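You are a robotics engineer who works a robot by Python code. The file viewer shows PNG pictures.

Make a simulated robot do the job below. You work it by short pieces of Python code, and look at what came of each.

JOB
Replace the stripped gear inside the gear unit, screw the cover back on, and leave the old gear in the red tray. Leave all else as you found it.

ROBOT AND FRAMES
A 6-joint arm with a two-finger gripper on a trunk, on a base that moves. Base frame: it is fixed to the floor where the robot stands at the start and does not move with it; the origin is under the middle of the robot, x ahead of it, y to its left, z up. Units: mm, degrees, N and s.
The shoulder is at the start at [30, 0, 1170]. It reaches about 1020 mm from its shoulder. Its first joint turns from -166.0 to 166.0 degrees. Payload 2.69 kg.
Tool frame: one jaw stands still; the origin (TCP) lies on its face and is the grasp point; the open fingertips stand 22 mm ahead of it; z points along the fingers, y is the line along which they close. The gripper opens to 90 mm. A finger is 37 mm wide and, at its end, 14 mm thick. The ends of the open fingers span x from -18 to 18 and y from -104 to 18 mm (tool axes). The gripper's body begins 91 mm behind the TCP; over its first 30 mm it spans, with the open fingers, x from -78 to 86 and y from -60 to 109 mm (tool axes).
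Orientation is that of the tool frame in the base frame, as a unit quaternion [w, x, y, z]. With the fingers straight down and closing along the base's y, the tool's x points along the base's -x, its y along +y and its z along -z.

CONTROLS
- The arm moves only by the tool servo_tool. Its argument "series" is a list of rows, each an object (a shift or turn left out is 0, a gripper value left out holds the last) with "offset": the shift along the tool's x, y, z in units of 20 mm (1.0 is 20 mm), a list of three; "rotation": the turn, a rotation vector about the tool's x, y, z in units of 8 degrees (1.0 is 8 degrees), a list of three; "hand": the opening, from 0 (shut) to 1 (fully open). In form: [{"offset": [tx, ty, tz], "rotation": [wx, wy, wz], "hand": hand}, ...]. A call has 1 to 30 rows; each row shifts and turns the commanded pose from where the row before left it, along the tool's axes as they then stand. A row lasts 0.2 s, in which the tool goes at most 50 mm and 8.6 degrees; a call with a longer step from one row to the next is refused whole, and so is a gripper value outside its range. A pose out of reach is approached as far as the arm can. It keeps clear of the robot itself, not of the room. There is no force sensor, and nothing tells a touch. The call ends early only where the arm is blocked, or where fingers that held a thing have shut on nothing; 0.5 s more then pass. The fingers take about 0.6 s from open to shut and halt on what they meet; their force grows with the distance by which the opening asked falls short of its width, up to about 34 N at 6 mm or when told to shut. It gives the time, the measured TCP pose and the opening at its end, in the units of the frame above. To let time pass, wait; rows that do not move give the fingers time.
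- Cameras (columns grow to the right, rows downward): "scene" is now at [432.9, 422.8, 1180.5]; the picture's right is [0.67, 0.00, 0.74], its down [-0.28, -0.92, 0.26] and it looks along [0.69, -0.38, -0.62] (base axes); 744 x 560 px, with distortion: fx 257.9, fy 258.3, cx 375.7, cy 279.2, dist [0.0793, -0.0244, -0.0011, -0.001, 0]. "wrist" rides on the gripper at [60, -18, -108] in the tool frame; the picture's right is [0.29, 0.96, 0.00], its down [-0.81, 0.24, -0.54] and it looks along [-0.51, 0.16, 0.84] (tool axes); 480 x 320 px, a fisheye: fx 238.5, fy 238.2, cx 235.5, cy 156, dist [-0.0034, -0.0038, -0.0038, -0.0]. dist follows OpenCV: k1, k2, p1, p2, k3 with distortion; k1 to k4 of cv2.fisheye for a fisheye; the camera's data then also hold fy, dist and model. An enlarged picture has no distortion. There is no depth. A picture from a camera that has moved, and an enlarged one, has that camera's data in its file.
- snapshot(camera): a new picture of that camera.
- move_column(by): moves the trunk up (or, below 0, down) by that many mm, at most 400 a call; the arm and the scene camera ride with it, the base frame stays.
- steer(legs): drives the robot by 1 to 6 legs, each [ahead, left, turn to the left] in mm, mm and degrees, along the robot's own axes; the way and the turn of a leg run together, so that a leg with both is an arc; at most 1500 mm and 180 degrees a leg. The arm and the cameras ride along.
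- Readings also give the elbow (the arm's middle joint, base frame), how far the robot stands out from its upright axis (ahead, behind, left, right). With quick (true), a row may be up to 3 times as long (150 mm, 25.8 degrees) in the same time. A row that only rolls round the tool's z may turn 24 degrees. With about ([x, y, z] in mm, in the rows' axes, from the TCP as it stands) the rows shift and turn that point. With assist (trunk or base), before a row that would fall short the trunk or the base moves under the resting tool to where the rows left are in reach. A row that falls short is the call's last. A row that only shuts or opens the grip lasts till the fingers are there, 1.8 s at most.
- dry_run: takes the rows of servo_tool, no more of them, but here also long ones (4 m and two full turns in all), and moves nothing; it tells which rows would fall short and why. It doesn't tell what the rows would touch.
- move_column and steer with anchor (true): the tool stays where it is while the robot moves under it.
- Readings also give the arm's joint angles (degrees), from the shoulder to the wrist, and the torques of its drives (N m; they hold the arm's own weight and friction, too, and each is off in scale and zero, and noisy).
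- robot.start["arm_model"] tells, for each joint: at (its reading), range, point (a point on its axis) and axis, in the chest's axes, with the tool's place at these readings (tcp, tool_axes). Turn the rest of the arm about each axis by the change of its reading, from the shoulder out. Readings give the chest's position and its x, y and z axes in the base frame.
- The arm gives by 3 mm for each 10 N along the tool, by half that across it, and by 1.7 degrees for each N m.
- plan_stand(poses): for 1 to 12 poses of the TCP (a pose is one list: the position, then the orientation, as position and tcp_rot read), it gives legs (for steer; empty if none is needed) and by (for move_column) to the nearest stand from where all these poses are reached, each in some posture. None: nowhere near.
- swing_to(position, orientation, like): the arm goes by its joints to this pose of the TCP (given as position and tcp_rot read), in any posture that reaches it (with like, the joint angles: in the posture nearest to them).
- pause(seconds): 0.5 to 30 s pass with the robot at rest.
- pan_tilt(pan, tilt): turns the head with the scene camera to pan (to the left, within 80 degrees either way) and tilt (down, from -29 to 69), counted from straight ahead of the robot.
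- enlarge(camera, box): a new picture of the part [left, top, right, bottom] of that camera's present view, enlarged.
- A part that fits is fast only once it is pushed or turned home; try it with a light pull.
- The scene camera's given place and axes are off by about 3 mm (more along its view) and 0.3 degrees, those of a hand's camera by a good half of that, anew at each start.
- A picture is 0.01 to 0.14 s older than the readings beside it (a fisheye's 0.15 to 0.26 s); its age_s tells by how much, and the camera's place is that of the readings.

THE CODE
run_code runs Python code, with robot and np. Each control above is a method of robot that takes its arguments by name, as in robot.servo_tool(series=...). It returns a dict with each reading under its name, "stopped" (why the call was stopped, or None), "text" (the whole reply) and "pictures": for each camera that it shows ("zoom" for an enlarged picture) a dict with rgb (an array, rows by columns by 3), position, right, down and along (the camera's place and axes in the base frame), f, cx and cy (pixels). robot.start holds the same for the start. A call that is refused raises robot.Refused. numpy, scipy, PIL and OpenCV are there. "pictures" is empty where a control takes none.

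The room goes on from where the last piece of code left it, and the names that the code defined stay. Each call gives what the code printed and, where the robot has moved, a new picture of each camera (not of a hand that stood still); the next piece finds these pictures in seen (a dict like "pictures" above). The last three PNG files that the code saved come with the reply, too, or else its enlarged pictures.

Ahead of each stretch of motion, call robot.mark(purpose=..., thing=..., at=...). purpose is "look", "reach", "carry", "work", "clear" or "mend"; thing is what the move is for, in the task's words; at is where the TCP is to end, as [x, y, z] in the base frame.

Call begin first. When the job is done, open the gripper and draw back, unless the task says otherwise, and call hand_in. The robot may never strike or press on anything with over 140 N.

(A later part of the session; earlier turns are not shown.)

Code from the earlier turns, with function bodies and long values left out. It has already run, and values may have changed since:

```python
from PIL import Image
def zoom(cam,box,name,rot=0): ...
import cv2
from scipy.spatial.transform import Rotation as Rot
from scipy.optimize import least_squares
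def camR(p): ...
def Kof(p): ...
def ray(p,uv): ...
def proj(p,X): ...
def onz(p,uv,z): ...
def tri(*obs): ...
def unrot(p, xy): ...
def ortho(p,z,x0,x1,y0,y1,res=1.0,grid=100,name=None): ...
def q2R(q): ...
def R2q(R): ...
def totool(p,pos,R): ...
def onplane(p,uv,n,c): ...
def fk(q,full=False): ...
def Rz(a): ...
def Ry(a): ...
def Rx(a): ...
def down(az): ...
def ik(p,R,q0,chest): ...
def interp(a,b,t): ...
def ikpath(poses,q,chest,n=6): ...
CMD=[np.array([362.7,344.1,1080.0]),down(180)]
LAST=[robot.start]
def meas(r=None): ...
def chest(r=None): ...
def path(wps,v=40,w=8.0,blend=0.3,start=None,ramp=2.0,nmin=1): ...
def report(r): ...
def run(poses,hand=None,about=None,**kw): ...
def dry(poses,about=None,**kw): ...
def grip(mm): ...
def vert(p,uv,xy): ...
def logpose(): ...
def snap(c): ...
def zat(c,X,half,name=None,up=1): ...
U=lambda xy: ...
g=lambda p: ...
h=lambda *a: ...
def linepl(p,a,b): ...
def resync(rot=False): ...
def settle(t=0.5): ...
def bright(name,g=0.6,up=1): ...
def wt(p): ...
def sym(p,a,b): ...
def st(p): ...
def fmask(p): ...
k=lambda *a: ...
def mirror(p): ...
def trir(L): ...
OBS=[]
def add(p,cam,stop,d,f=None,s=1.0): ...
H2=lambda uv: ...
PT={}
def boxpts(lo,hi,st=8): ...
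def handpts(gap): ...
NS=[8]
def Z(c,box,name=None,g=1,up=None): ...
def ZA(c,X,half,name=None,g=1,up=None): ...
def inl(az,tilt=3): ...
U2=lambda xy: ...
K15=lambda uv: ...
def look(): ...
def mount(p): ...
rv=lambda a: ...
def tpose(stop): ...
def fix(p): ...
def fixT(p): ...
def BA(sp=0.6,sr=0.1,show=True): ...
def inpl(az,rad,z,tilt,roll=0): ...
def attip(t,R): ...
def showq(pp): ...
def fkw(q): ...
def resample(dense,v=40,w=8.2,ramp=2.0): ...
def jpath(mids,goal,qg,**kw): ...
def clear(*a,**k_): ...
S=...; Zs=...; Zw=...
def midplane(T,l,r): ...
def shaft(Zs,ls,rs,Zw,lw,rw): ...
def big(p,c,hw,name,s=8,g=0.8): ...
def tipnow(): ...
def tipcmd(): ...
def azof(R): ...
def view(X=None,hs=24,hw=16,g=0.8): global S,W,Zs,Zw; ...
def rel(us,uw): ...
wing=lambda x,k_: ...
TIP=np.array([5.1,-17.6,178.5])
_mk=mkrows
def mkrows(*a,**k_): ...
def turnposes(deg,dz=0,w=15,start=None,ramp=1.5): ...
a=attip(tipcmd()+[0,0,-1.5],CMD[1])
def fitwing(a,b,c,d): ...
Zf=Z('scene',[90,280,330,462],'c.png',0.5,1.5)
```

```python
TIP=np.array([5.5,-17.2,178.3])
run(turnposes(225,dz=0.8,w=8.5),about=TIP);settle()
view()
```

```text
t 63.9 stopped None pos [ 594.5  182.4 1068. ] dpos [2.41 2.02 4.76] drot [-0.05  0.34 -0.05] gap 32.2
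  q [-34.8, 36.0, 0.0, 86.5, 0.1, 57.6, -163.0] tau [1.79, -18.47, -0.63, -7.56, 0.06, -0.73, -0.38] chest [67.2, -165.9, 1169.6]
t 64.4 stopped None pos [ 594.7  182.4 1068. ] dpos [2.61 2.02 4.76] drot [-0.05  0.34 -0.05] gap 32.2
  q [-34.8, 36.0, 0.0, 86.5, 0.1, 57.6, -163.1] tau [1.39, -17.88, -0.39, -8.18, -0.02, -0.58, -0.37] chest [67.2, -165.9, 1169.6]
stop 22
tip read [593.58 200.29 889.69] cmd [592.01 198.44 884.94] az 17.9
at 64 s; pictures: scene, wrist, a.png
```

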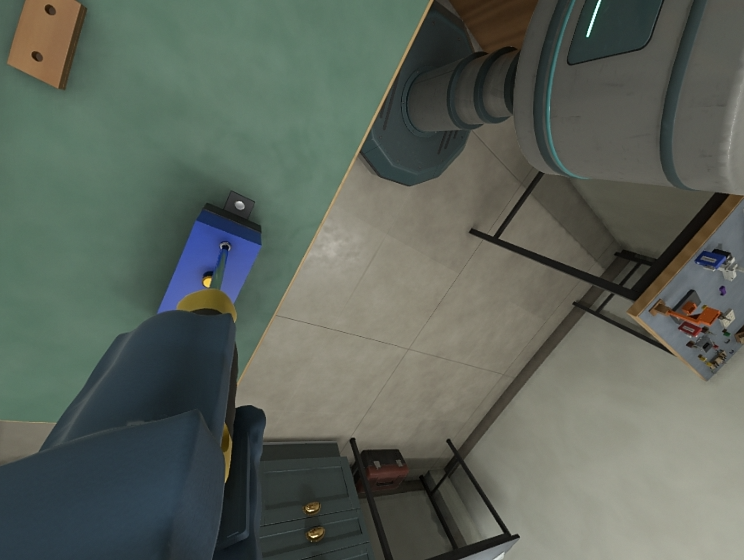

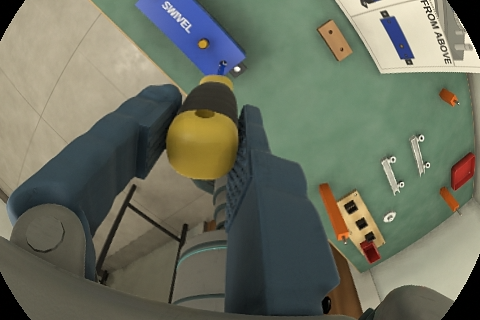

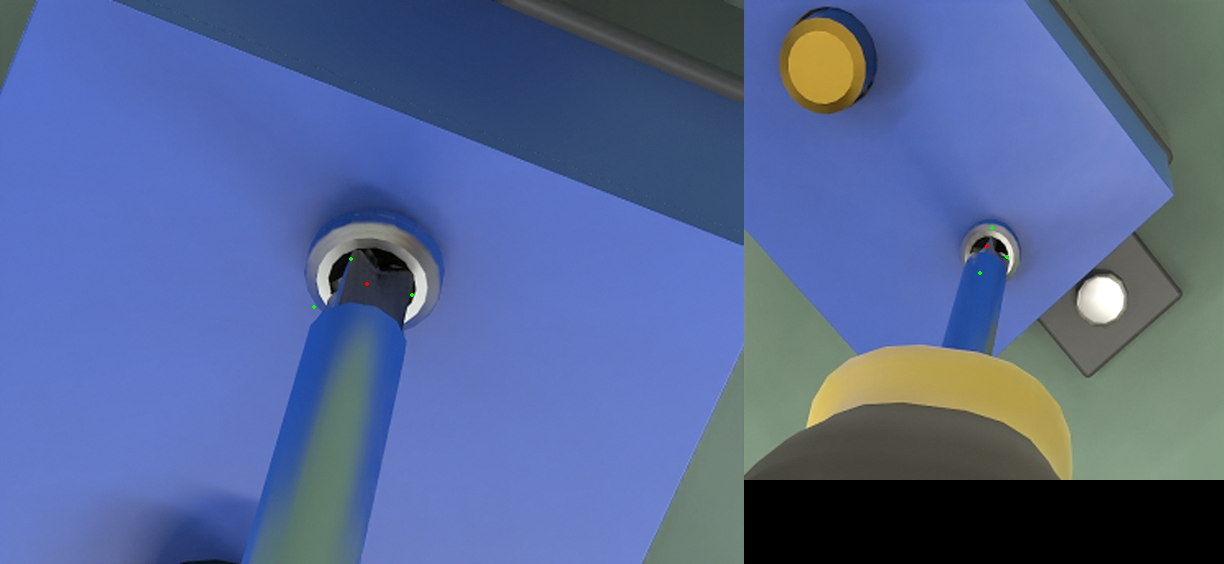

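```python
rel((372,279),(991,253));fitwing((357,249),(413,270),(990,239),(1008,261))
run(path([attip(tipcmd()+[0.6,0.6,14],CMD[1])],v=8));settle()
view()
```

```text
target - tip (base axes) [-0.31 -0.95  1.29] [0.03 0.03] abs [593.27 199.34 890.98]
[  4.42 -16.2  175.42   2.76 -13.44] [ 0.18  1.14  0.55 -0.2   1.22  0.22  1.22 -0.93  0.83]
t 66.0 stopped None pos [ 593.2  182.4 1075.7] dpos [ 0.51  1.42 -1.54] drot [-0.24  0.08  0.06] gap 32.2
  q [-34.9, 35.0, 0.0, 86.7, -0.2, 58.3, -162.8] tau [1.35, -25.78, -0.24, -11.19, 0.16, -0.06, -0.52] chest [68.5, -165.5, 1169.6]
t 66.5 stopped None pos [ 593.3  182.4 1075.6] dpos [ 0.61  1.42 -1.64] drot [-0.24  0.08  0.06] gap 32.2
  q [-34.9, 35.0, 0.0, 86.6, -0.2, 58.3, -162.8] tau [1.31, -25.63, -0.27, -11.05, 0.1, -0.07, -0.43] chest [68.5, -165.5, 1169.5]
stop 23
tip read [592.96 199.7  897.22] cmd [592.61 199.04 898.94] az 18.1
at 67 s; pictures: scene, wrist, a.png
```

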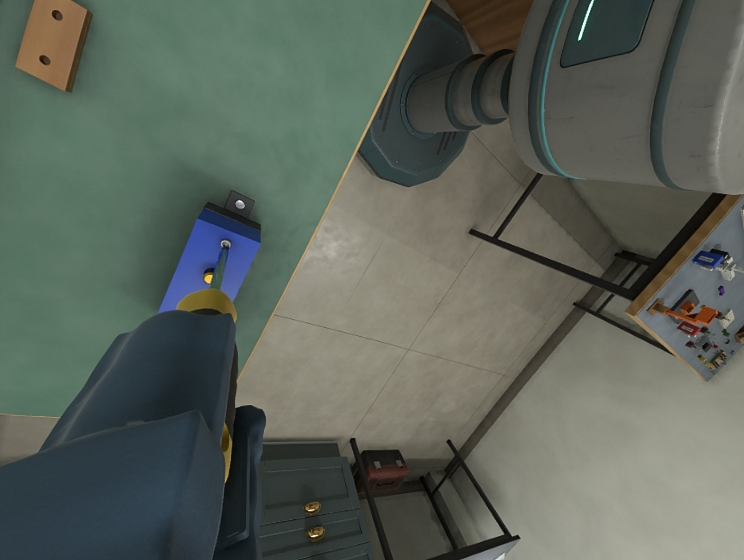

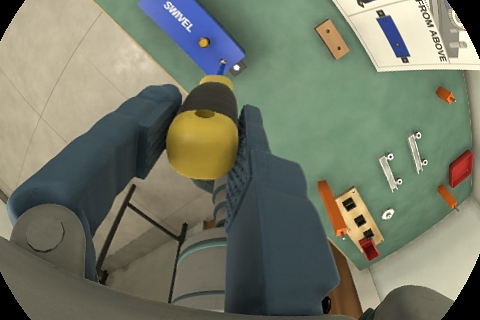

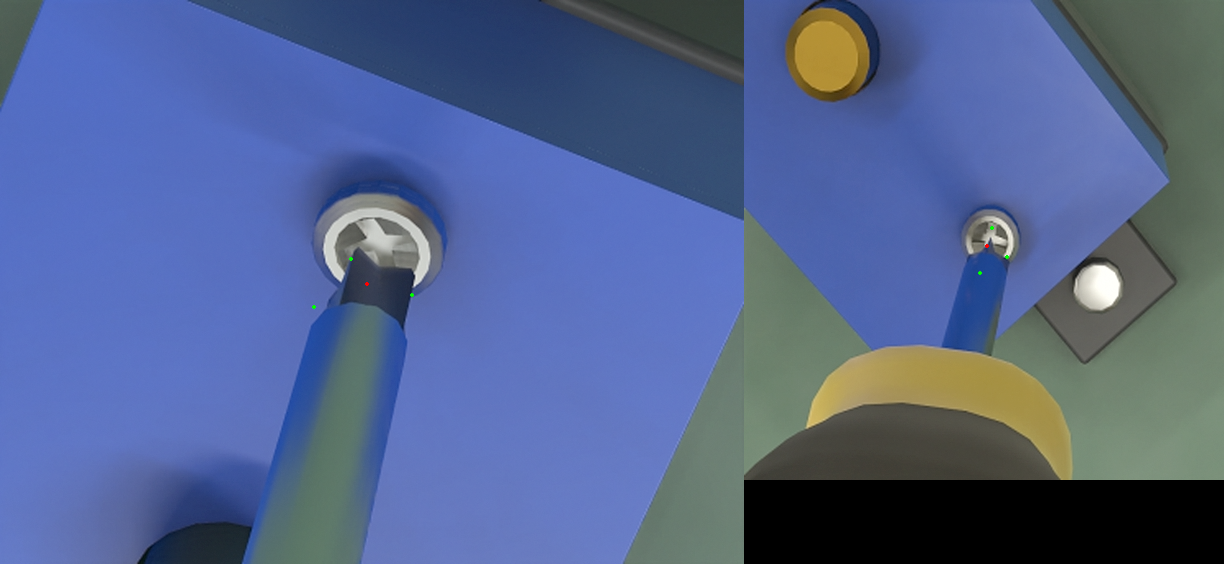

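```python
TIP=np.array([4.5,-16.4,178.6])
d1=rel((377,252),(991,238));d2=tri((fixT(Zw),(1169-744,181)),(fixT(S),(260.7,242)))
print(d2)
p_,R_=tpose(NS[0]);Xs=tri((fix(Zs),(377,252)),(fix(Zw),(991-744,238)));print(Xs)
Zb=ZA('scene',PT['sR'],50,'b.png');Zbw=ZA('wrist',PT['sR'],32,'c.png')
s_=Xs[0];ortho(fix(Zs),s_[2],s_[0]-10,s_[0]+10,s_[1]-10,s_[1]+10,0.03,grid=5,name='a.png')
```

```text
target - tip (base axes) [ 0.68  0.78 -6.58] [0.08 0.08] abs [592.94 199.41 890.35]
(array([ -0.99,  -3.99, 174.83]), array([25.17, 25.17]))
(array([592.94, 199.41, 890.35]), array([0.08, 0.08]))
at 67 s; pictures: b.png, c.png, a.png
```

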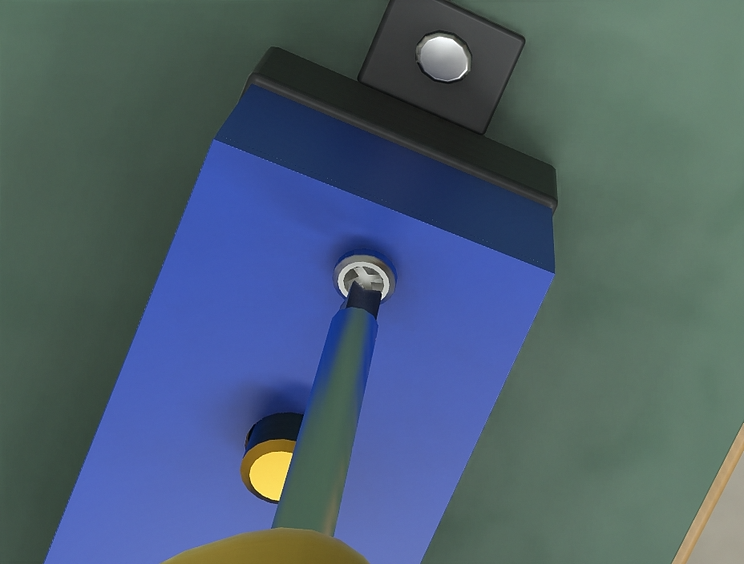

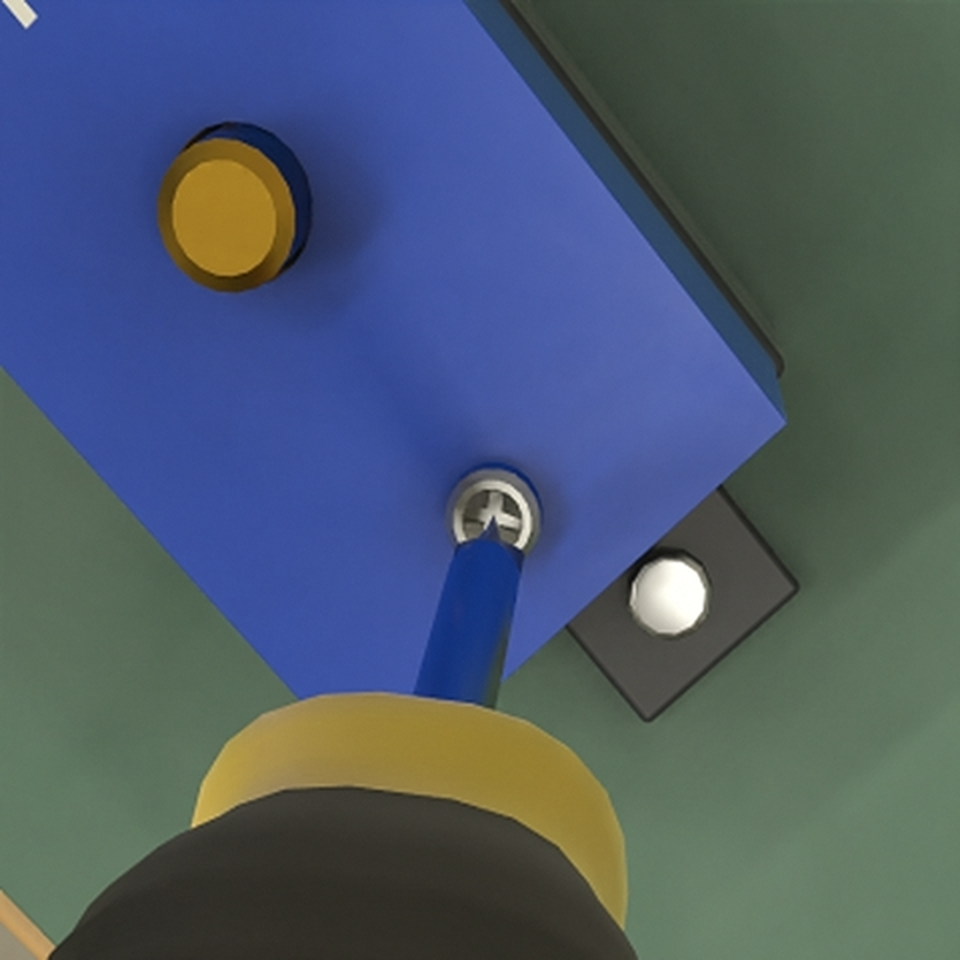

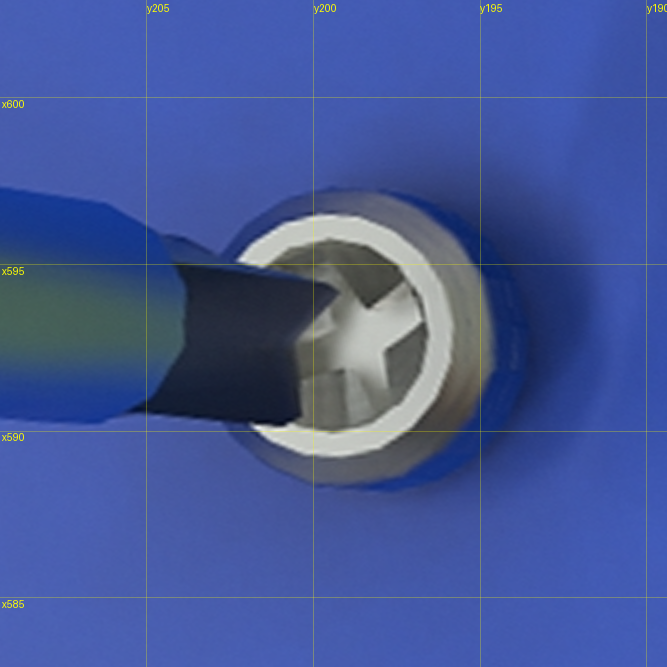

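```python
for a,b in [((215,139),(787,423)),((364,283),(492,517))]: print(tri((fix(Zb),a),(fix(Zbw),H2(b))))
t0=np.array([592.7,199.0,899.5])
st_=attip(t0,CMD[1])
run(turnposes(-270,w=20,start=st_,ramp=2),about=TIP,quick=True)
print(tipnow())
run(path([attip([592.7,199.0,884.8],CMD[1])],v=6));settle()
view()
```

```text
(array([614.66, 181.22, 886.02]), array([0.06, 0.06]))
(array([592.79, 199.57, 890.01]), array([0.02, 0.02]))
t 70.0 stopped None pos [ 610.2  199.  1076.4] dpos [ 0.51 -0.79 -1.7 ] drot [-0.09  0.07  0.39] gap 32.2
  q [-35.2, 37.9, 0.0, 81.3, -0.1, 60.5, 107.3] tau [0.66, -26.7, -0.41, -12.22, 0.12, 0.12, -0.41] chest [68.6, -165.4, 1169.5]
[593.01 197.81 897.82]
t 71.2 stopped None pos [ 611.5  199.8 1067.5] dpos [1.81 0.01 4.1 ] drot [-0.05  0.32  0.23] gap 32.2
  q [-35.1, 39.1, 0.0, 80.9, 0.2, 60.0, 107.1] tau [1.56, -18.64, -1.22, -7.36, 0.15, -0.26, -0.39] chest [68.7, -165.4, 1169.9]
t 71.7 stopped None pos [ 611.5  199.8 1067.5] dpos [1.81 0.01 4.1 ] drot [-0.05  0.32  0.23] gap 32.2
  q [-35.1, 39.1, 0.0, 80.9, 0.2, 60.1, 107.1] tau [1.07, -18.39, -0.92, -7.8, -0.01, -0.21, -0.35] chest [68.6, -165.4, 1169.8]
stop 24
tip read [593.52 198.78 889.  ] cmd [592.7 199.  884.8] az 108.2
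at 72 s; pictures: scene, wrist, a.png
```

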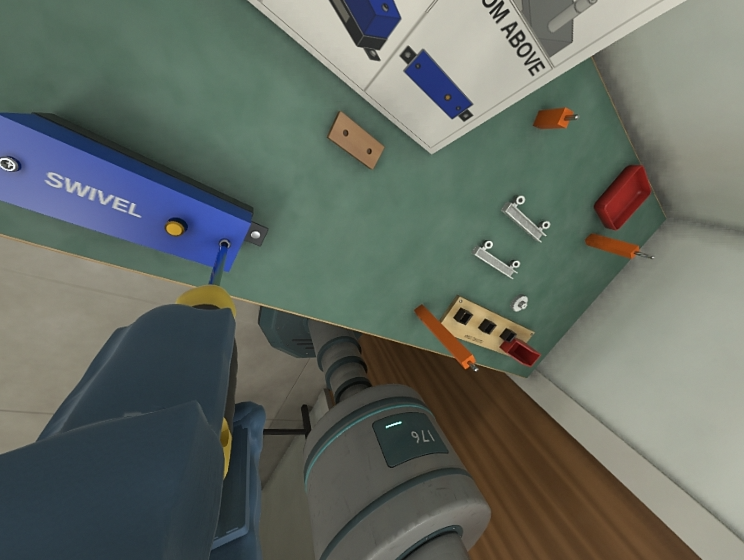

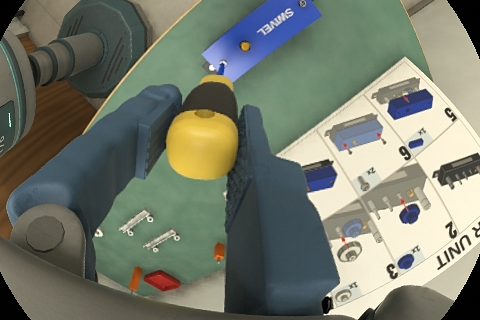

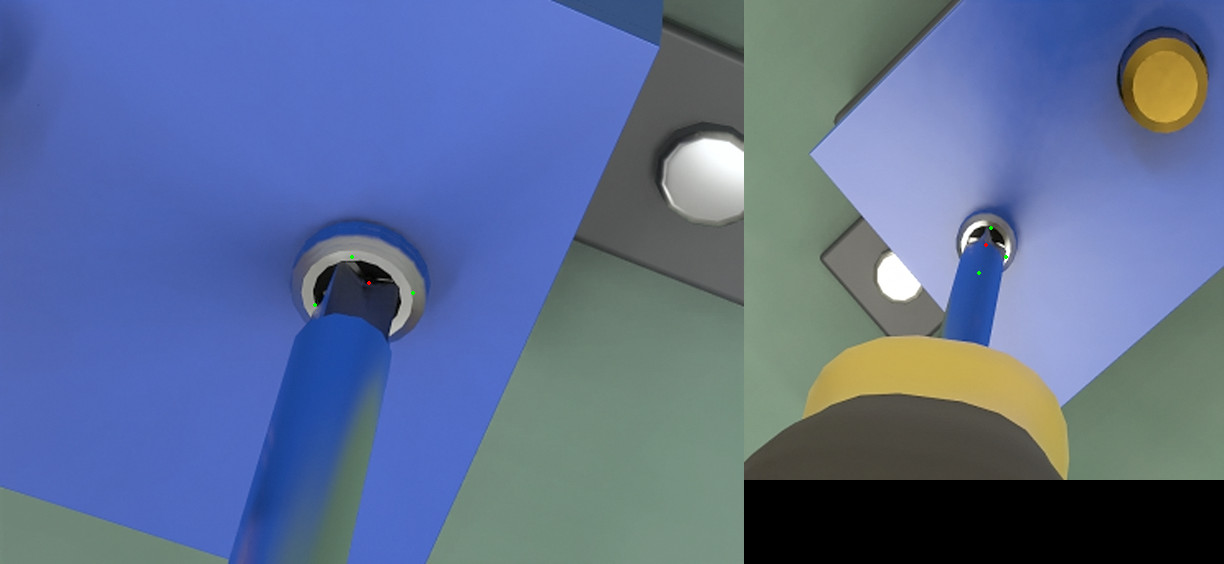

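```python
def stroke(deg,dz,lift=14,w=12):
    run(turnposes(deg,dz=dz,w=w),about=TIP,quick=True);print('seated tip',tipnow())
    if lift: run(path([attip(tipcmd()+[0,0,lift],CMD[1])],v=8))
    settle();view()
def rewind(deg,seat):
    run(turnposes(deg,w=20,ramp=2),about=TIP,quick=True);print('free tip',tipnow())
    run(path([attip(seat,CMD[1])],v=6));print('seated tip',tipnow())
stroke(270,0.6)
```

```text
t 77.0 stopped None pos [ 592.7  181.4 1067.8] dpos [-0.79 -0.61  3.8 ] drot [ 0.45  0.07 -0.05] gap 32.2
  q [-34.6, 35.7, 0.0, 87.1, 0.6, 56.9, -163.4] tau [1.61, -16.18, -0.87, -6.4, -0.04, -0.42, -0.45] chest [66.4, -166.0, 1169.6]
seated tip [591.71 199.8  889.34]
t 78.1 stopped None pos [ 592.6  182.2 1075.6] dpos [-0.89  0.19 -2.4 ] drot [-0.1  -0.13  0.06] gap 32.2
  q [-34.9, 35.0, 0.0, 86.9, -0.2, 57.9, -162.7] tau [1.84, -24.91, -0.92, -11.89, 0.3, 0.06, -0.46] chest [69.7, -165.3, 1169.6]
t 78.6 stopped None pos [ 592.6  182.  1075.4] dpos [-0.89 -0.01 -2.6 ] drot [-0.1  -0.13  0.06] gap 32.2
  q [-34.9, 35.0, 0.0, 86.9, -0.1, 57.8, -162.8] tau [0.96, -25.34, -0.45, -11.73, 0.13, 0.09, -0.39] chest [69.7, -165.4, 1169.6]
stop 25
tip read [592.2  198.69 896.77] cmd [592.7 199.  899.4] az 18.1
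at 79 s; pictures: scene, wrist, a.png
```

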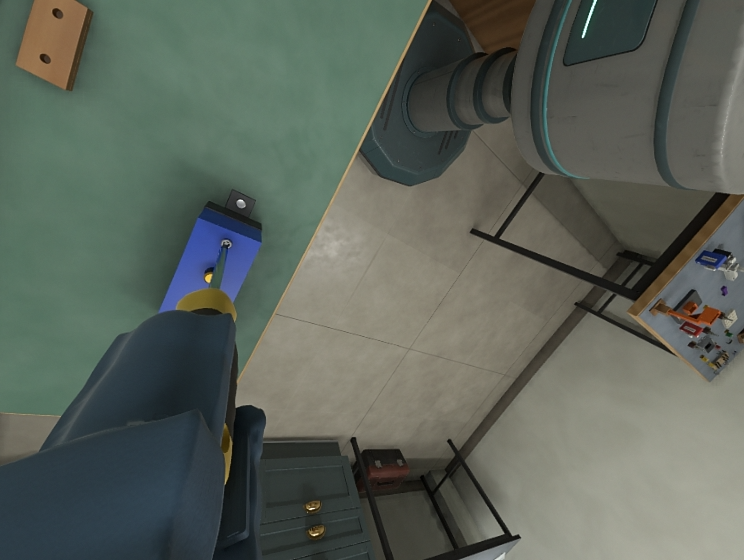

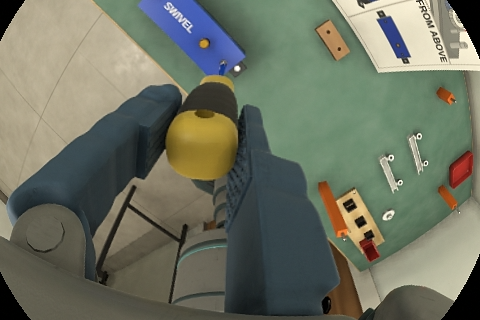

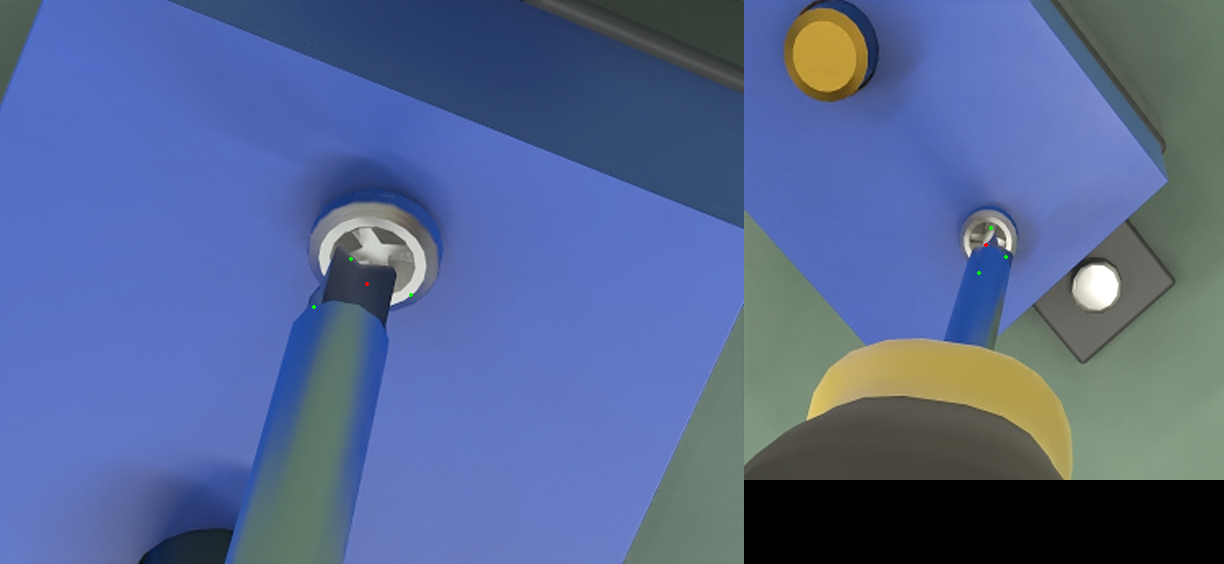

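```python
fitwing((339,246),(395,267),(996,229),(1014,251))
def virt(p,X,hw=12,res=0.06):
    # view of the tool plane z=X[2] around X
    T=fixT(p);g=np.arange(-hw,hw,res);A_,B_=np.meshgrid(g,g)
    P=np.stack([X[0]-A_,X[1]-B_,np.full_like(A_,X[2])],-1).reshape(-1,3)
    uv=proj(T,P).reshape(len(g),len(g),2).astype(np.float32)
    return cv2.remap(p['rgb'],uv[...,0],uv[...,1],cv2.INTER_CUBIC)
V0=virt(Zs,[5,-17,175.]);Image.fromarray(V0).resize((800,800)).save('a.png')
print(V0[200:230:10,160:200:10])
```

```text
[  4.72 -15.05 176.03   2.82 -11.38] [-0.97 -0.42  0.07  0.51 -0.27  0.88 -0.62  0.88  2.05]
[[[ 32  59 125]
  [ 45  71 111]
  [ 58  83 102]
  [ 66  91  97]]

 [[ 40  67 116]
  [ 56  80 103]
  [ 65  92  97]
  [ 66  91  95]]

 [[ 52  77 107]
  [ 62  87  95]
  [ 68  93  92]
  [ 67  93  94]]]
at 79 s; pictures: a.png
```

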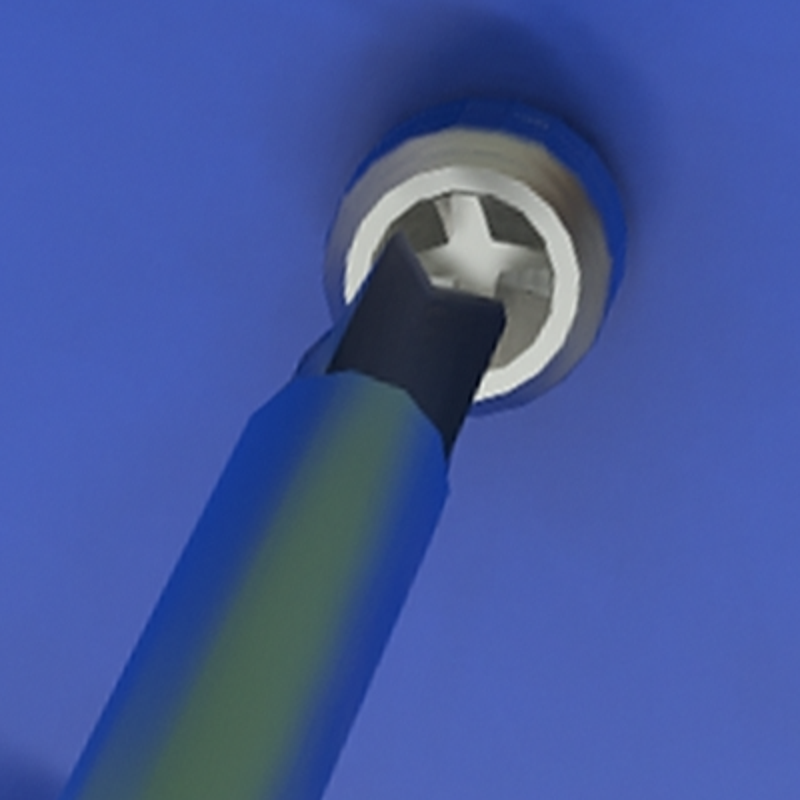

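```python
dark=lambda im:cv2.GaussianBlur(np.clip(im.max(-1).astype(np.float32),50,95),(0,0),1.5)
TPL=dark(V0)[140:245,150:255];TIP0=np.array([4.85,-15.05,178.6]);TIP=TIP0.copy()
def track(update=True):
    global TIP
    V=virt(Zs,[5,-17,175.+TIP0[2]-178.6]);m=cv2.matchTemplate(dark(V),TPL,cv2.TM_CCOEFF_NORMED);_,sc,_,(u,v)=cv2.minMaxLoc(m)
    t=TIP0-0.06*np.array([u-150,v-140,0]);print('tracked',t,round(sc,2))
    if update and sc>0.7: TIP=t
    return t
rewind(-270,[592.9,199.3,886.0])
stroke(270,0.6,w=10);track()
```

```text
t 82.2 stopped None pos [ 611.6  196.7 1073.8] dpos [ 2.34 -1.16 -4.2 ] drot [-0.25  0.04  0.14] gap 32.2
  q [-35.1, 38.3, 0.0, 81.0, -0.2, 60.7, 107.3] tau [1.33, -27.06, -0.5, -12.84, 0.05, 0.16, -0.38] chest [69.8, -165.4, 1169.6]
free tip [595.66 195.84 895.21]
t 83.4 stopped None pos [ 611.6  198.3 1069.6] dpos [ 2.89 -1.04  5.  ] drot [-0.35  0.11  0.14] gap 32.2
  q [-35.3, 38.9, 0.0, 80.7, -0.3, 60.5, 107.5] tau [0.58, -15.32, -0.97, -6.06, 0.4, -0.36, -0.38] chest [67.3, -167.3, 1169.7]
seated tip [595.45 197.15 891.03]
t 89.6 stopped None pos [ 594.   182.8 1067. ] dpos [ 1.06 -0.69  1.8 ] drot [ 0.27  0.51 -0.05] gap 32.2
  q [-34.6, 36.0, 0.0, 86.4, 0.6, 57.6, -163.3] tau [1.23, -16.72, -0.14, -7.33, -0.33, -0.53, -0.35] chest [67.4, -167.1, 1169.6]
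seated tip [592.4  199.45 888.48]
t 90.8 stopped None pos [ 595.3  183.3 1076.8] dpos [ 2.36 -0.19 -2.4 ] drot [-0.11 -0.02 -0.17] gap 32.2
  q [-34.8, 35.2, 0.0, 86.3, -0.1, 58.4, -162.7] tau [1.49, -25.51, -0.48, -12.27, 0.24, 0.06, -0.41] chest [69.3, -166.6, 1170.2]
t 91.3 stopped None pos [ 595.3  183.2 1077. ] dpos [ 2.36 -0.29 -2.2 ] drot [-0.11 -0.02 -0.17] gap 32.2
  q [-34.8, 35.2, 0.0, 86.3, -0.1, 58.4, -162.7] tau [1.04, -25.16, -0.78, -11.29, 0.09, 0.03, -0.3] chest [69.2, -166.7, 1170.2]
stop 26
tip read [595.36 198.66 898.37] cmd [592.9 199.3 900.6] az 17.8
tracked [  4.43 -14.57 178.6 ] 0.99
at 91 s; pictures: scene, wrist, a.png
```

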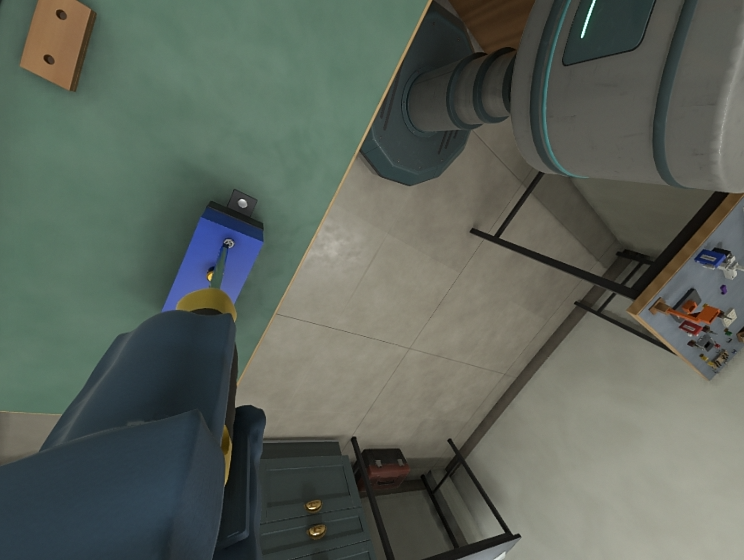

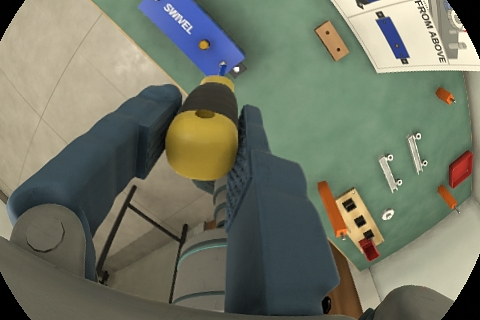

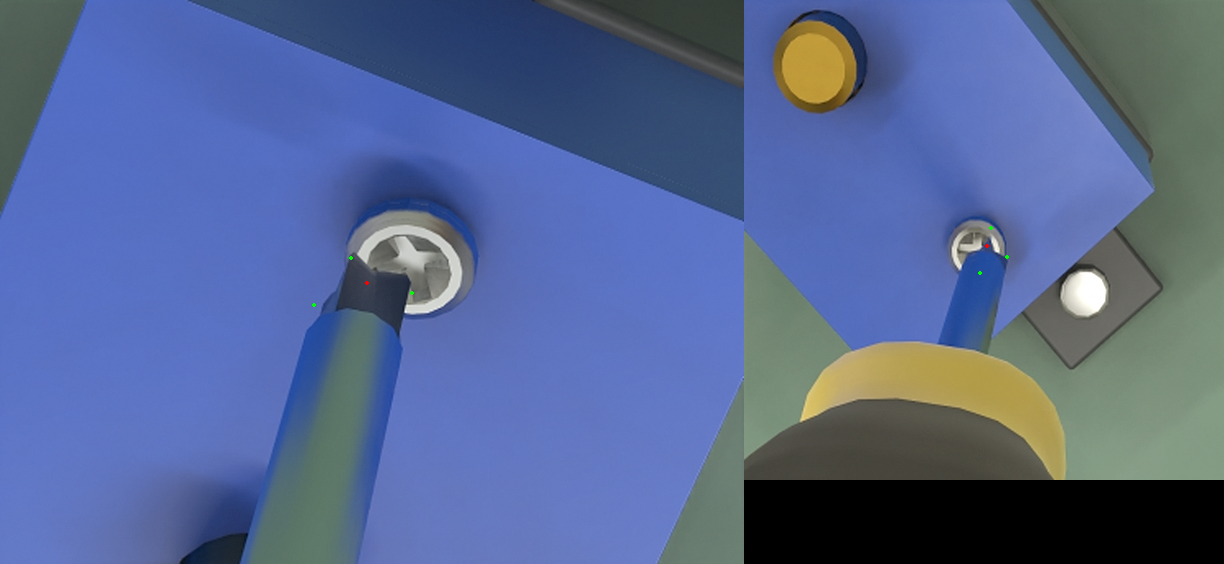

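```python
def ringfit(p,X,z,hw=8,res=0.04,excl=True):
    F=fix(p);g=np.arange(-hw,hw,res);A_,B_=np.meshgrid(g,g)
    P=np.stack([X[0]+A_,X[1]+B_,np.full_like(A_,z)],-1).reshape(-1,3)
    uv=proj(F,P).reshape(len(g),len(g),2).astype(np.float32)
    im=cv2.remap(p['rgb'],uv[...,0],uv[...,1],cv2.INTER_CUBIC).astype(np.float32)
    val=np.ones(A_.shape,np.float32)
    if excl:
        tp_,tR=tpose(p['stop'])
        for s in np.arange(3,60,2.):
            c=onz(F,proj(F,tp_+tR@(TIP-[0,0,s])),z);val[(A_+X[0]-c[0])**2+(B_+X[1]-c[1])**2<(3.2 if s<14 else 3.9)**2]=0
    L=cv2.GaussianBlur(im[...,0],(0,0),2.5);gx,gy=cv2.Sobel(L,cv2.CV_32F,1,0),cv2.Sobel(L,cv2.CV_32F,0,1);mg=np.hypot(gx,gy)+15;gx,gy=gx/mg*val,gy/mg*val
    k_=np.arange(-105,106)*res;a,b=np.meshgrid(k_,k_);r=np.hypot(a,b)+1e-9
    w=(np.exp(-(r-2.85)**2/0.02)-np.exp(-(r-3.65)**2/0.02))/r
    sc=cv2.filter2D(gx,-1,(w*a).astype(np.float32))+cv2.filter2D(gy,-1,(w*b).astype(np.float32))
    _,m,_,(u,v)=cv2.minMaxLoc(sc);C=np.array([X[0]+g[u],X[1]+g[v],z]);return C,proj(F,C),m
def head(X,z=None):
    z=z or X[2];a=ringfit(Zs,X,z);b=ringfit(Zw,X,z);P,e=tri((fix(Zs),a[1]),(fix(Zw),b[1]))
    print('head',P,e,'scene only',a[0],round(a[2]),round(b[2]));return P,a[0]
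head(PT['sR'])
Zb=ZA('scene',PT['sR'],50,'b.png');Zbw=ZA('wrist',PT['sR'],32,'c.png')
```

```text
head [592.79 199.19 892.52] [0.19 0.19] scene only [593.04 199.82 890.44] 3467 1551
at 91 s; pictures: b.png, c.png
```

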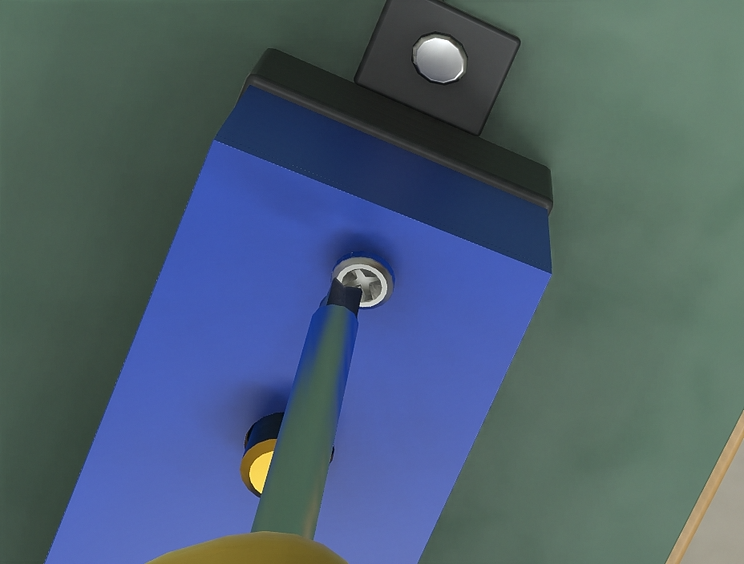

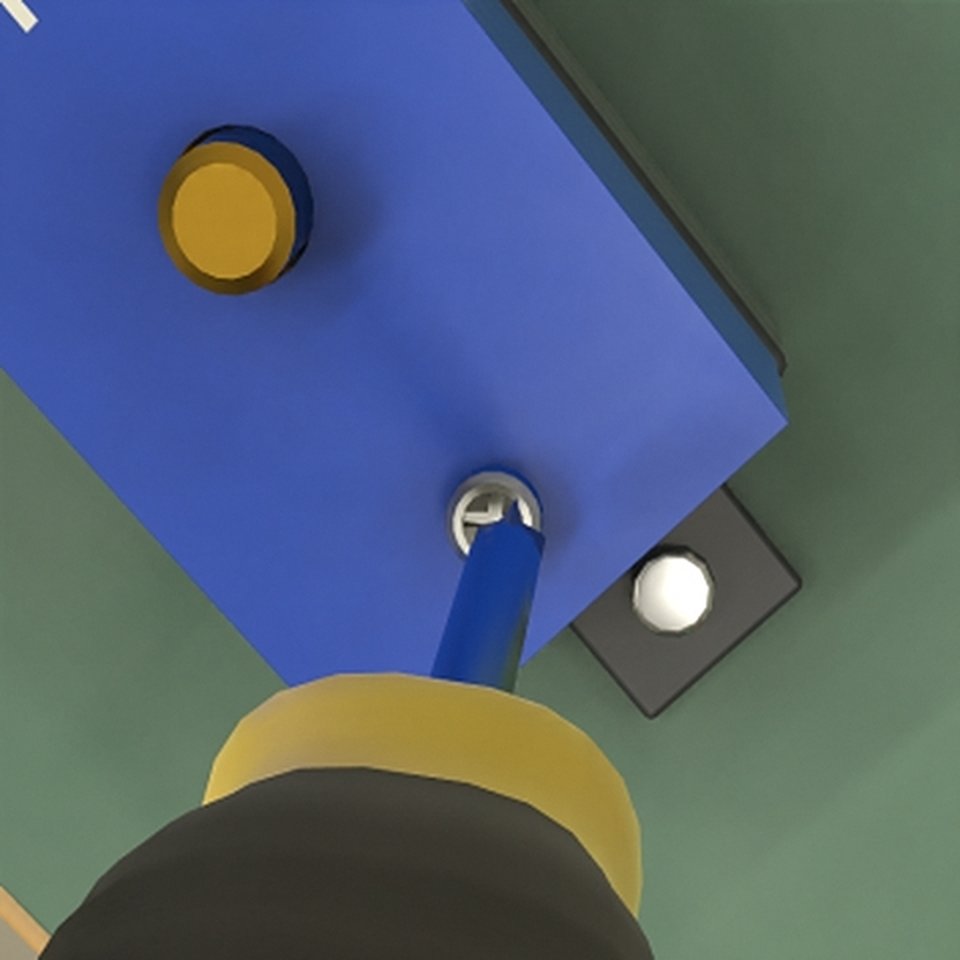

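```python
for a,b in [((214,140),(788,423)),((362,286),(492,520))]: print(tri((fix(Zb),a),(fix(Zbw),H2(b))))
QUIET=[False]
_report=report
def report(r):
    if QUIET[0] and not r['stopped']: LAST[0]=r
    else: _report(r)
def tau(): return LAST[0]['joint torques']
def seat(X,depth=5.5):
    # X: expected head top; aims by the pictures, then presses
    settle();view();track()
    P,C=head(X);d=C-tipnow();print('aim error',d)
    assert np.linalg.norm(d[:2])<6 and np.linalg.norm((P-C)[:2])<1.5
    t=tipcmd()+[d[0],d[1],0]
    run([attip(t,CMD[1])]+path([attip([t[0],t[1],X[2]-depth],CMD[1])],v=6,start=attip(t,CMD[1])))
    e=tipnow()-X;print('seated',e,tau());return e
def unwind(deg): run(turnposes(deg,w=20,ramp=2),about=TIP,quick=True)
def stroke(deg,dz,lift=15,w=10):
    run(turnposes(deg,dz=dz,w=w),about=TIP,quick=True);print('end of stroke',tipnow(),'lag',np.degrees(Rot.from_matrix(meas()[1]@CMD[1].T).as_rotvec()),tau())
    if lift: run(path([attip(tipcmd()+[0,0,lift],CMD[1])],v=8))
    settle();view();track()
QUIET[0]=True
XR=np.array([592.8,199.45,892.2])
unwind(-270);seat(XR);stroke(270,0.6);head(XR)
```

```text
(array([614.78, 181.06, 886.87]), array([0.13, 0.13]))
(array([592.87, 199.48, 891.87]), array([0.04, 0.04]))
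stop 27
tip read [593.15 196.98 897.69] cmd [592.65 198.71 900.6 ] az 108.1
tracked [  4.43 -14.69 178.6 ] 0.98
head [592.85 199.   893.69] [0.06 0.06] scene only [592.36 199.13 892.2 ] 3070 3669
aim error [-0.68  2.19 -5.49]
seated [ 0.43  0.7  -3.19] [0.97, -18.76, -0.74, -7.7, 0.33, -0.04, -0.4]
end of stroke [592.19 198.71 888.83] lag [-0.3   0.42 -0.05] [0.85, -18.32, -1.05, -7.6, 0.2, -0.79, -0.41]
stop 28
tip read [594.45 200.48 898.44] cmd [591.85 200.87 902.3 ] az 17.9
tracked [  5.09 -14.27 178.6 ] 0.99
head [593.37 199.44 891.53] [0.16 0.16] scene only [593.2  199.29 892.2 ] 3720 1236
at 104 s; pictures: scene, wrist, a.png
```

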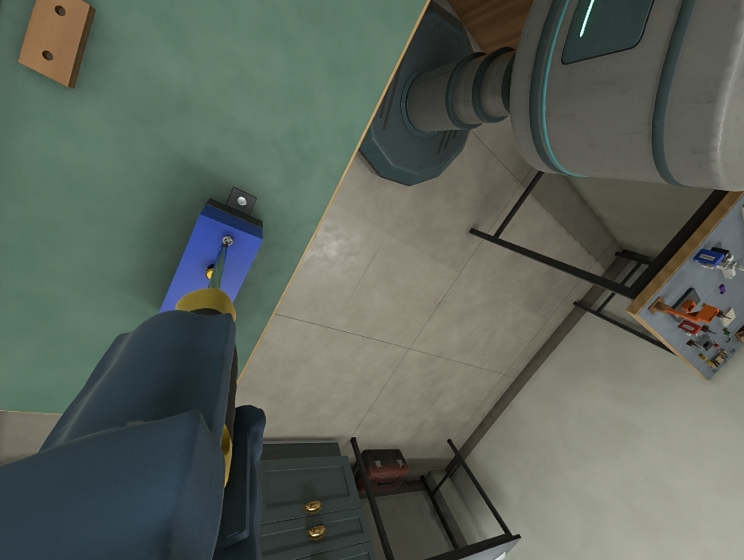

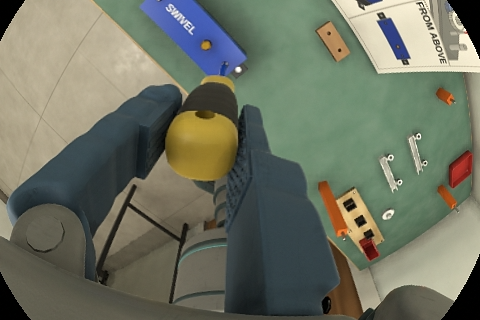

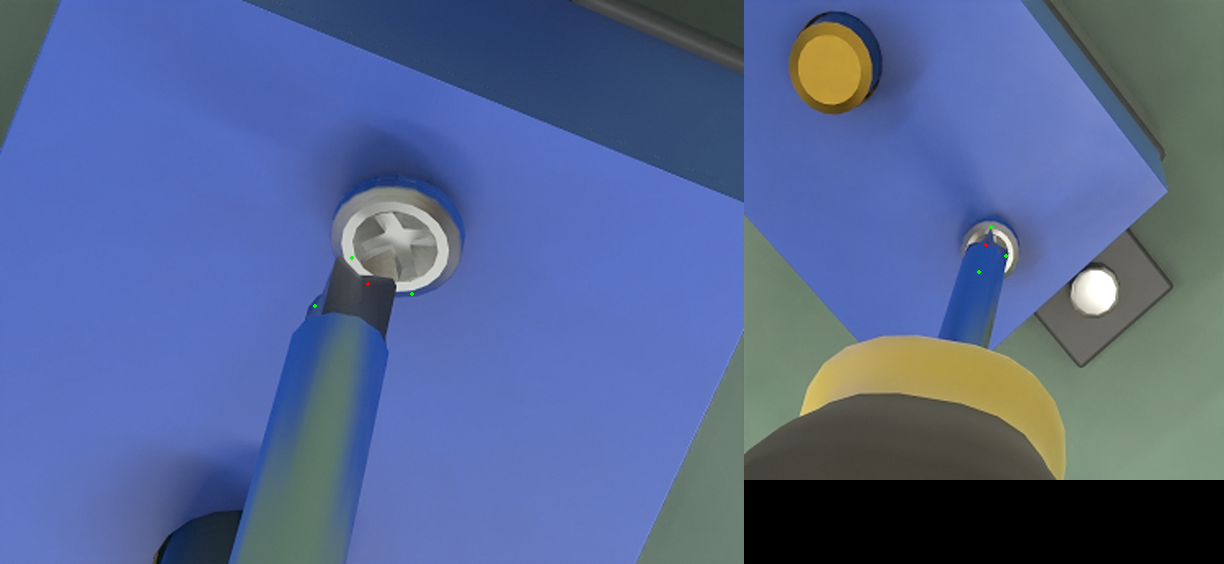

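```python
Zb26,Zbw26=Zb,Zbw
Zb=ZA('scene',PT['sR'],50,'b.png');Zbw=ZA('wrist',PT['sR'],32,'c.png')
from scipy.ndimage import map_coordinates,gaussian_filter1d
def edgefit(p,A_,B_,hw=10,n=30):
    F=fix(p);a,b=proj(F,A_),proj(F,B_);t=(b-a)/np.linalg.norm(b-a);nr=np.array([-t[1],t[0]]);out=[]
    s=np.arange(-hw,hw,0.1);im=p['rgb'].astype(float);H,W_=im.shape[:2]
    for u in np.linspace(0,1,n):
        c=a+(b-a)*u;P=c+s[:,None]*nr
        if P.min()<1 or P[:,0].max()>W_-2 or P[:,1].max()>H-2: continue
        g=sum(gaussian_filter1d(np.mean([map_coordinates(im[...,k_],(P+t*j)[:,::-1].T,order=1) for j in(-2,0,2)],0),12,order=1)**2 for k_ in range(3))
        out.append(P[15+np.argmax(g[15:-15])])
    l=cv2.fitLine(np.array(out,np.float32),cv2.DIST_L1,0,0.01,0.01).ravel();return l[2:],l[:2]
def corner(p,c,a,b,L=14):
    ls=[edgefit(p,PT[c]+(PT[x]-PT[c])/np.linalg.norm(PT[x]-PT[c])*2,PT[c]+(PT[x]-PT[c])/np.linalg.norm(PT[x]-PT[c])*L,hw=6) for x in(a,b)]
    t=np.linalg.solve(np.array([ls[0][1],-ls[1][1]]).T,ls[1][0]-ls[0][0]);return ls[0][0]+t[0]*ls[0][1]
def height(a,b,X,cs=('cFR','cFL','cNR')):
    C,e=tri((fix(a),corner(a,*cs)),(fix(b),corner(b,*cs)));ra,rb=ringfit(a,X,X[2]),ringfit(b,X,X[2]);P,e2=tri((fix(a),ra[1]),(fix(b),rb[1]))
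    print('head - corner',P-C,e,e2,'orig',PT['s'+cs[0][2]]-PT[cs[0]]);return P-C
height(Zb26,Zbw26,XR);height(Zb,Zbw,XR)
```

```text
head - corner [-22.09  18.2    5.81] [0.22 0.22] [0.25 0.25] orig [-21.95  18.14   3.82]
head - corner [-21.61  18.65   4.36] [0.11 0.11] [0.16 0.16] orig [-21.95  18.14   3.82]
at 104 s; pictures: b.png, c.png
```

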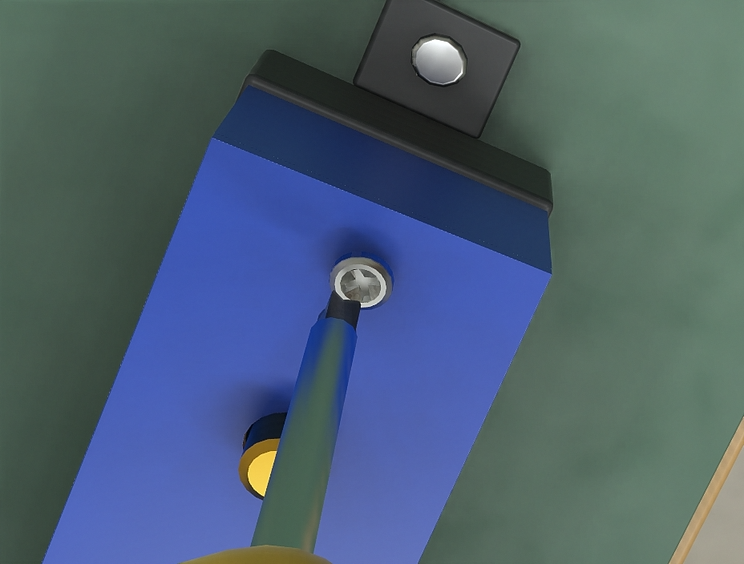

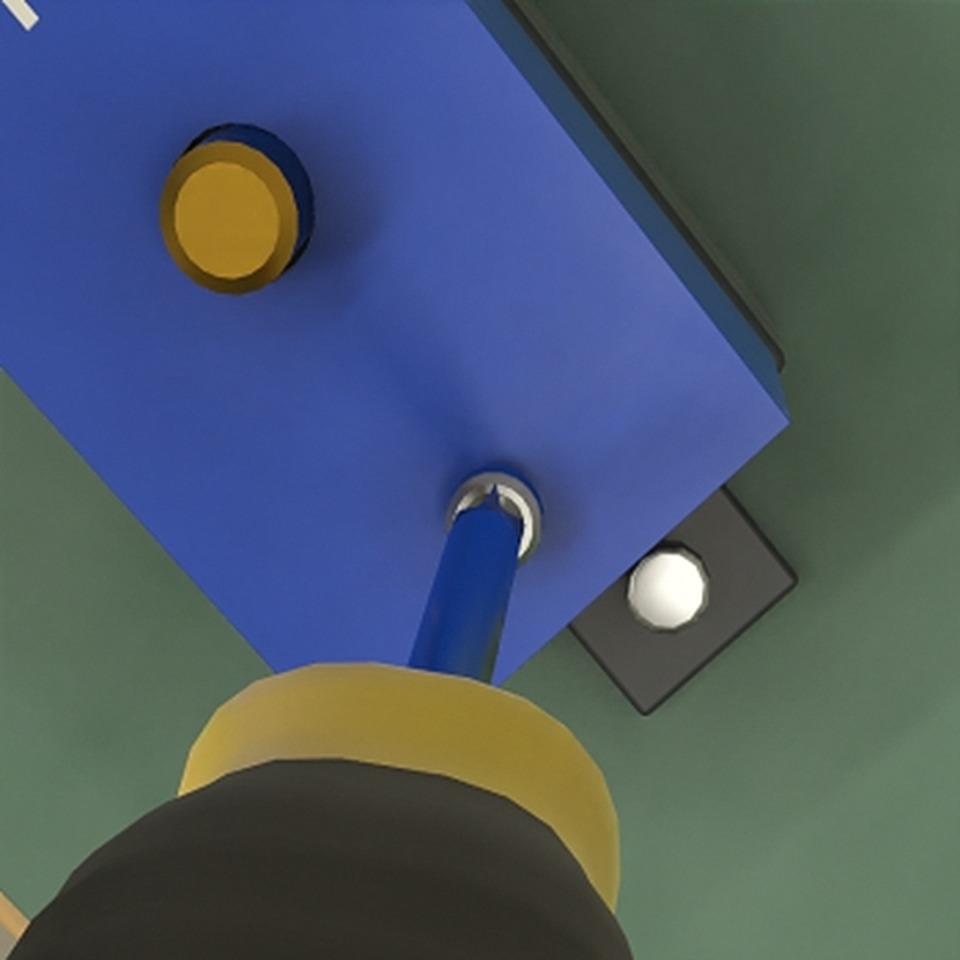

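```python
def height1(a,X,side='R',excl=True):
    o='L' if side=='R' else 'R';F=fix(a);z=PT['cF'+side][2]
    A_=onz(F,corner(a,'cF'+side,'cF'+o,'cN'+side),z);B_=onz(F,corner(a,'cN'+side,'cN'+o,'cF'+side),z)
    sh=(A_+B_-PT['cF'+side]-PT['cN'+side])/2
    C=onz(F,ringfit(a,X,X[2],excl=excl)[1],z);d=(C-sh-PT['s'+side])[:2];v=C-F['position'];u=v[:2]/np.linalg.norm(v[:2])
    hgt=d@u/(np.linalg.norm(v[:2])/-v[2]);print('head height',round(hgt,2),'sideways',round(d[0]*u[1]-d[1]*u[0],2),'shift',sh,'width',np.linalg.norm(A_-B_).round(2));return hgt
height1(Zb26,XR);height1(Zb,XR)
for o in OBS:
    if o[0]['stop']==18 and o[1]=='sR' and o[0]['cam']=='scene': height1(o[0],PT['sR'],excl=False)
```

```text
head height 5.81 sideways 0.02 shift [ 0.2  -0.41  0.05] width 52.02
head height 6.37 sideways 0.05 shift [ 0.36 -0.52  0.05] width 51.85
head height 3.96 sideways -0.02 shift [0.08 0.01 0.05] width 51.93
at 104 s; pictures: none, as the robot has not moved
```

```python
Zh3=Z('wrist',[110,50,290,230],'b.png',0.8)
fitwing((341,257),(396,278),(991,228),(1009,250))
XR[2]=892.8
unwind(-270);seat(XR);stroke(270,0.6)
Zb=ZA('scene',PT['sR'],50);height1(Zb,XR)
```

```text
[  4.71 -14.05 175.5    2.76 -11.3 ] [-0.68 -0.3   0.2   0.32  0.14  0.71 -0.69  0.2   1.01]
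stop 29
tip read [594.03 199.37 898.59] cmd [592.61 200.67 902.3 ] az 108.2
tracked [  4.97 -14.45 178.6 ] 0.97
head [592.49 199.08 892.86] [0.11 0.11] scene only [592.52 199.17 892.8 ] 2866 2715
aim error [-1.38 -0.03 -5.79]
seated [ 0.89 -0.5  -2.47] [0.66, -19.07, -0.43, -7.84, 0.43, 0.07, -0.48]
end of stroke [591.74 199.45 890.1 ] lag [-0.39  0.29 -0.28] [-0.21, -15.31, -0.14, -6.7, 0.32, -0.81, -0.3]
stop 30
tip read [591.14 199.71 897.9 ] cmd [591.1  200.47 902.9 ] az 17.9
tracked [  6.23 -14.03 178.6 ] 0.99
head height 6.63 sideways -0.13 shift [-0.78 -0.59  0.05] width 51.86
at 117 s; pictures: scene, wrist, b.png, a.png
```

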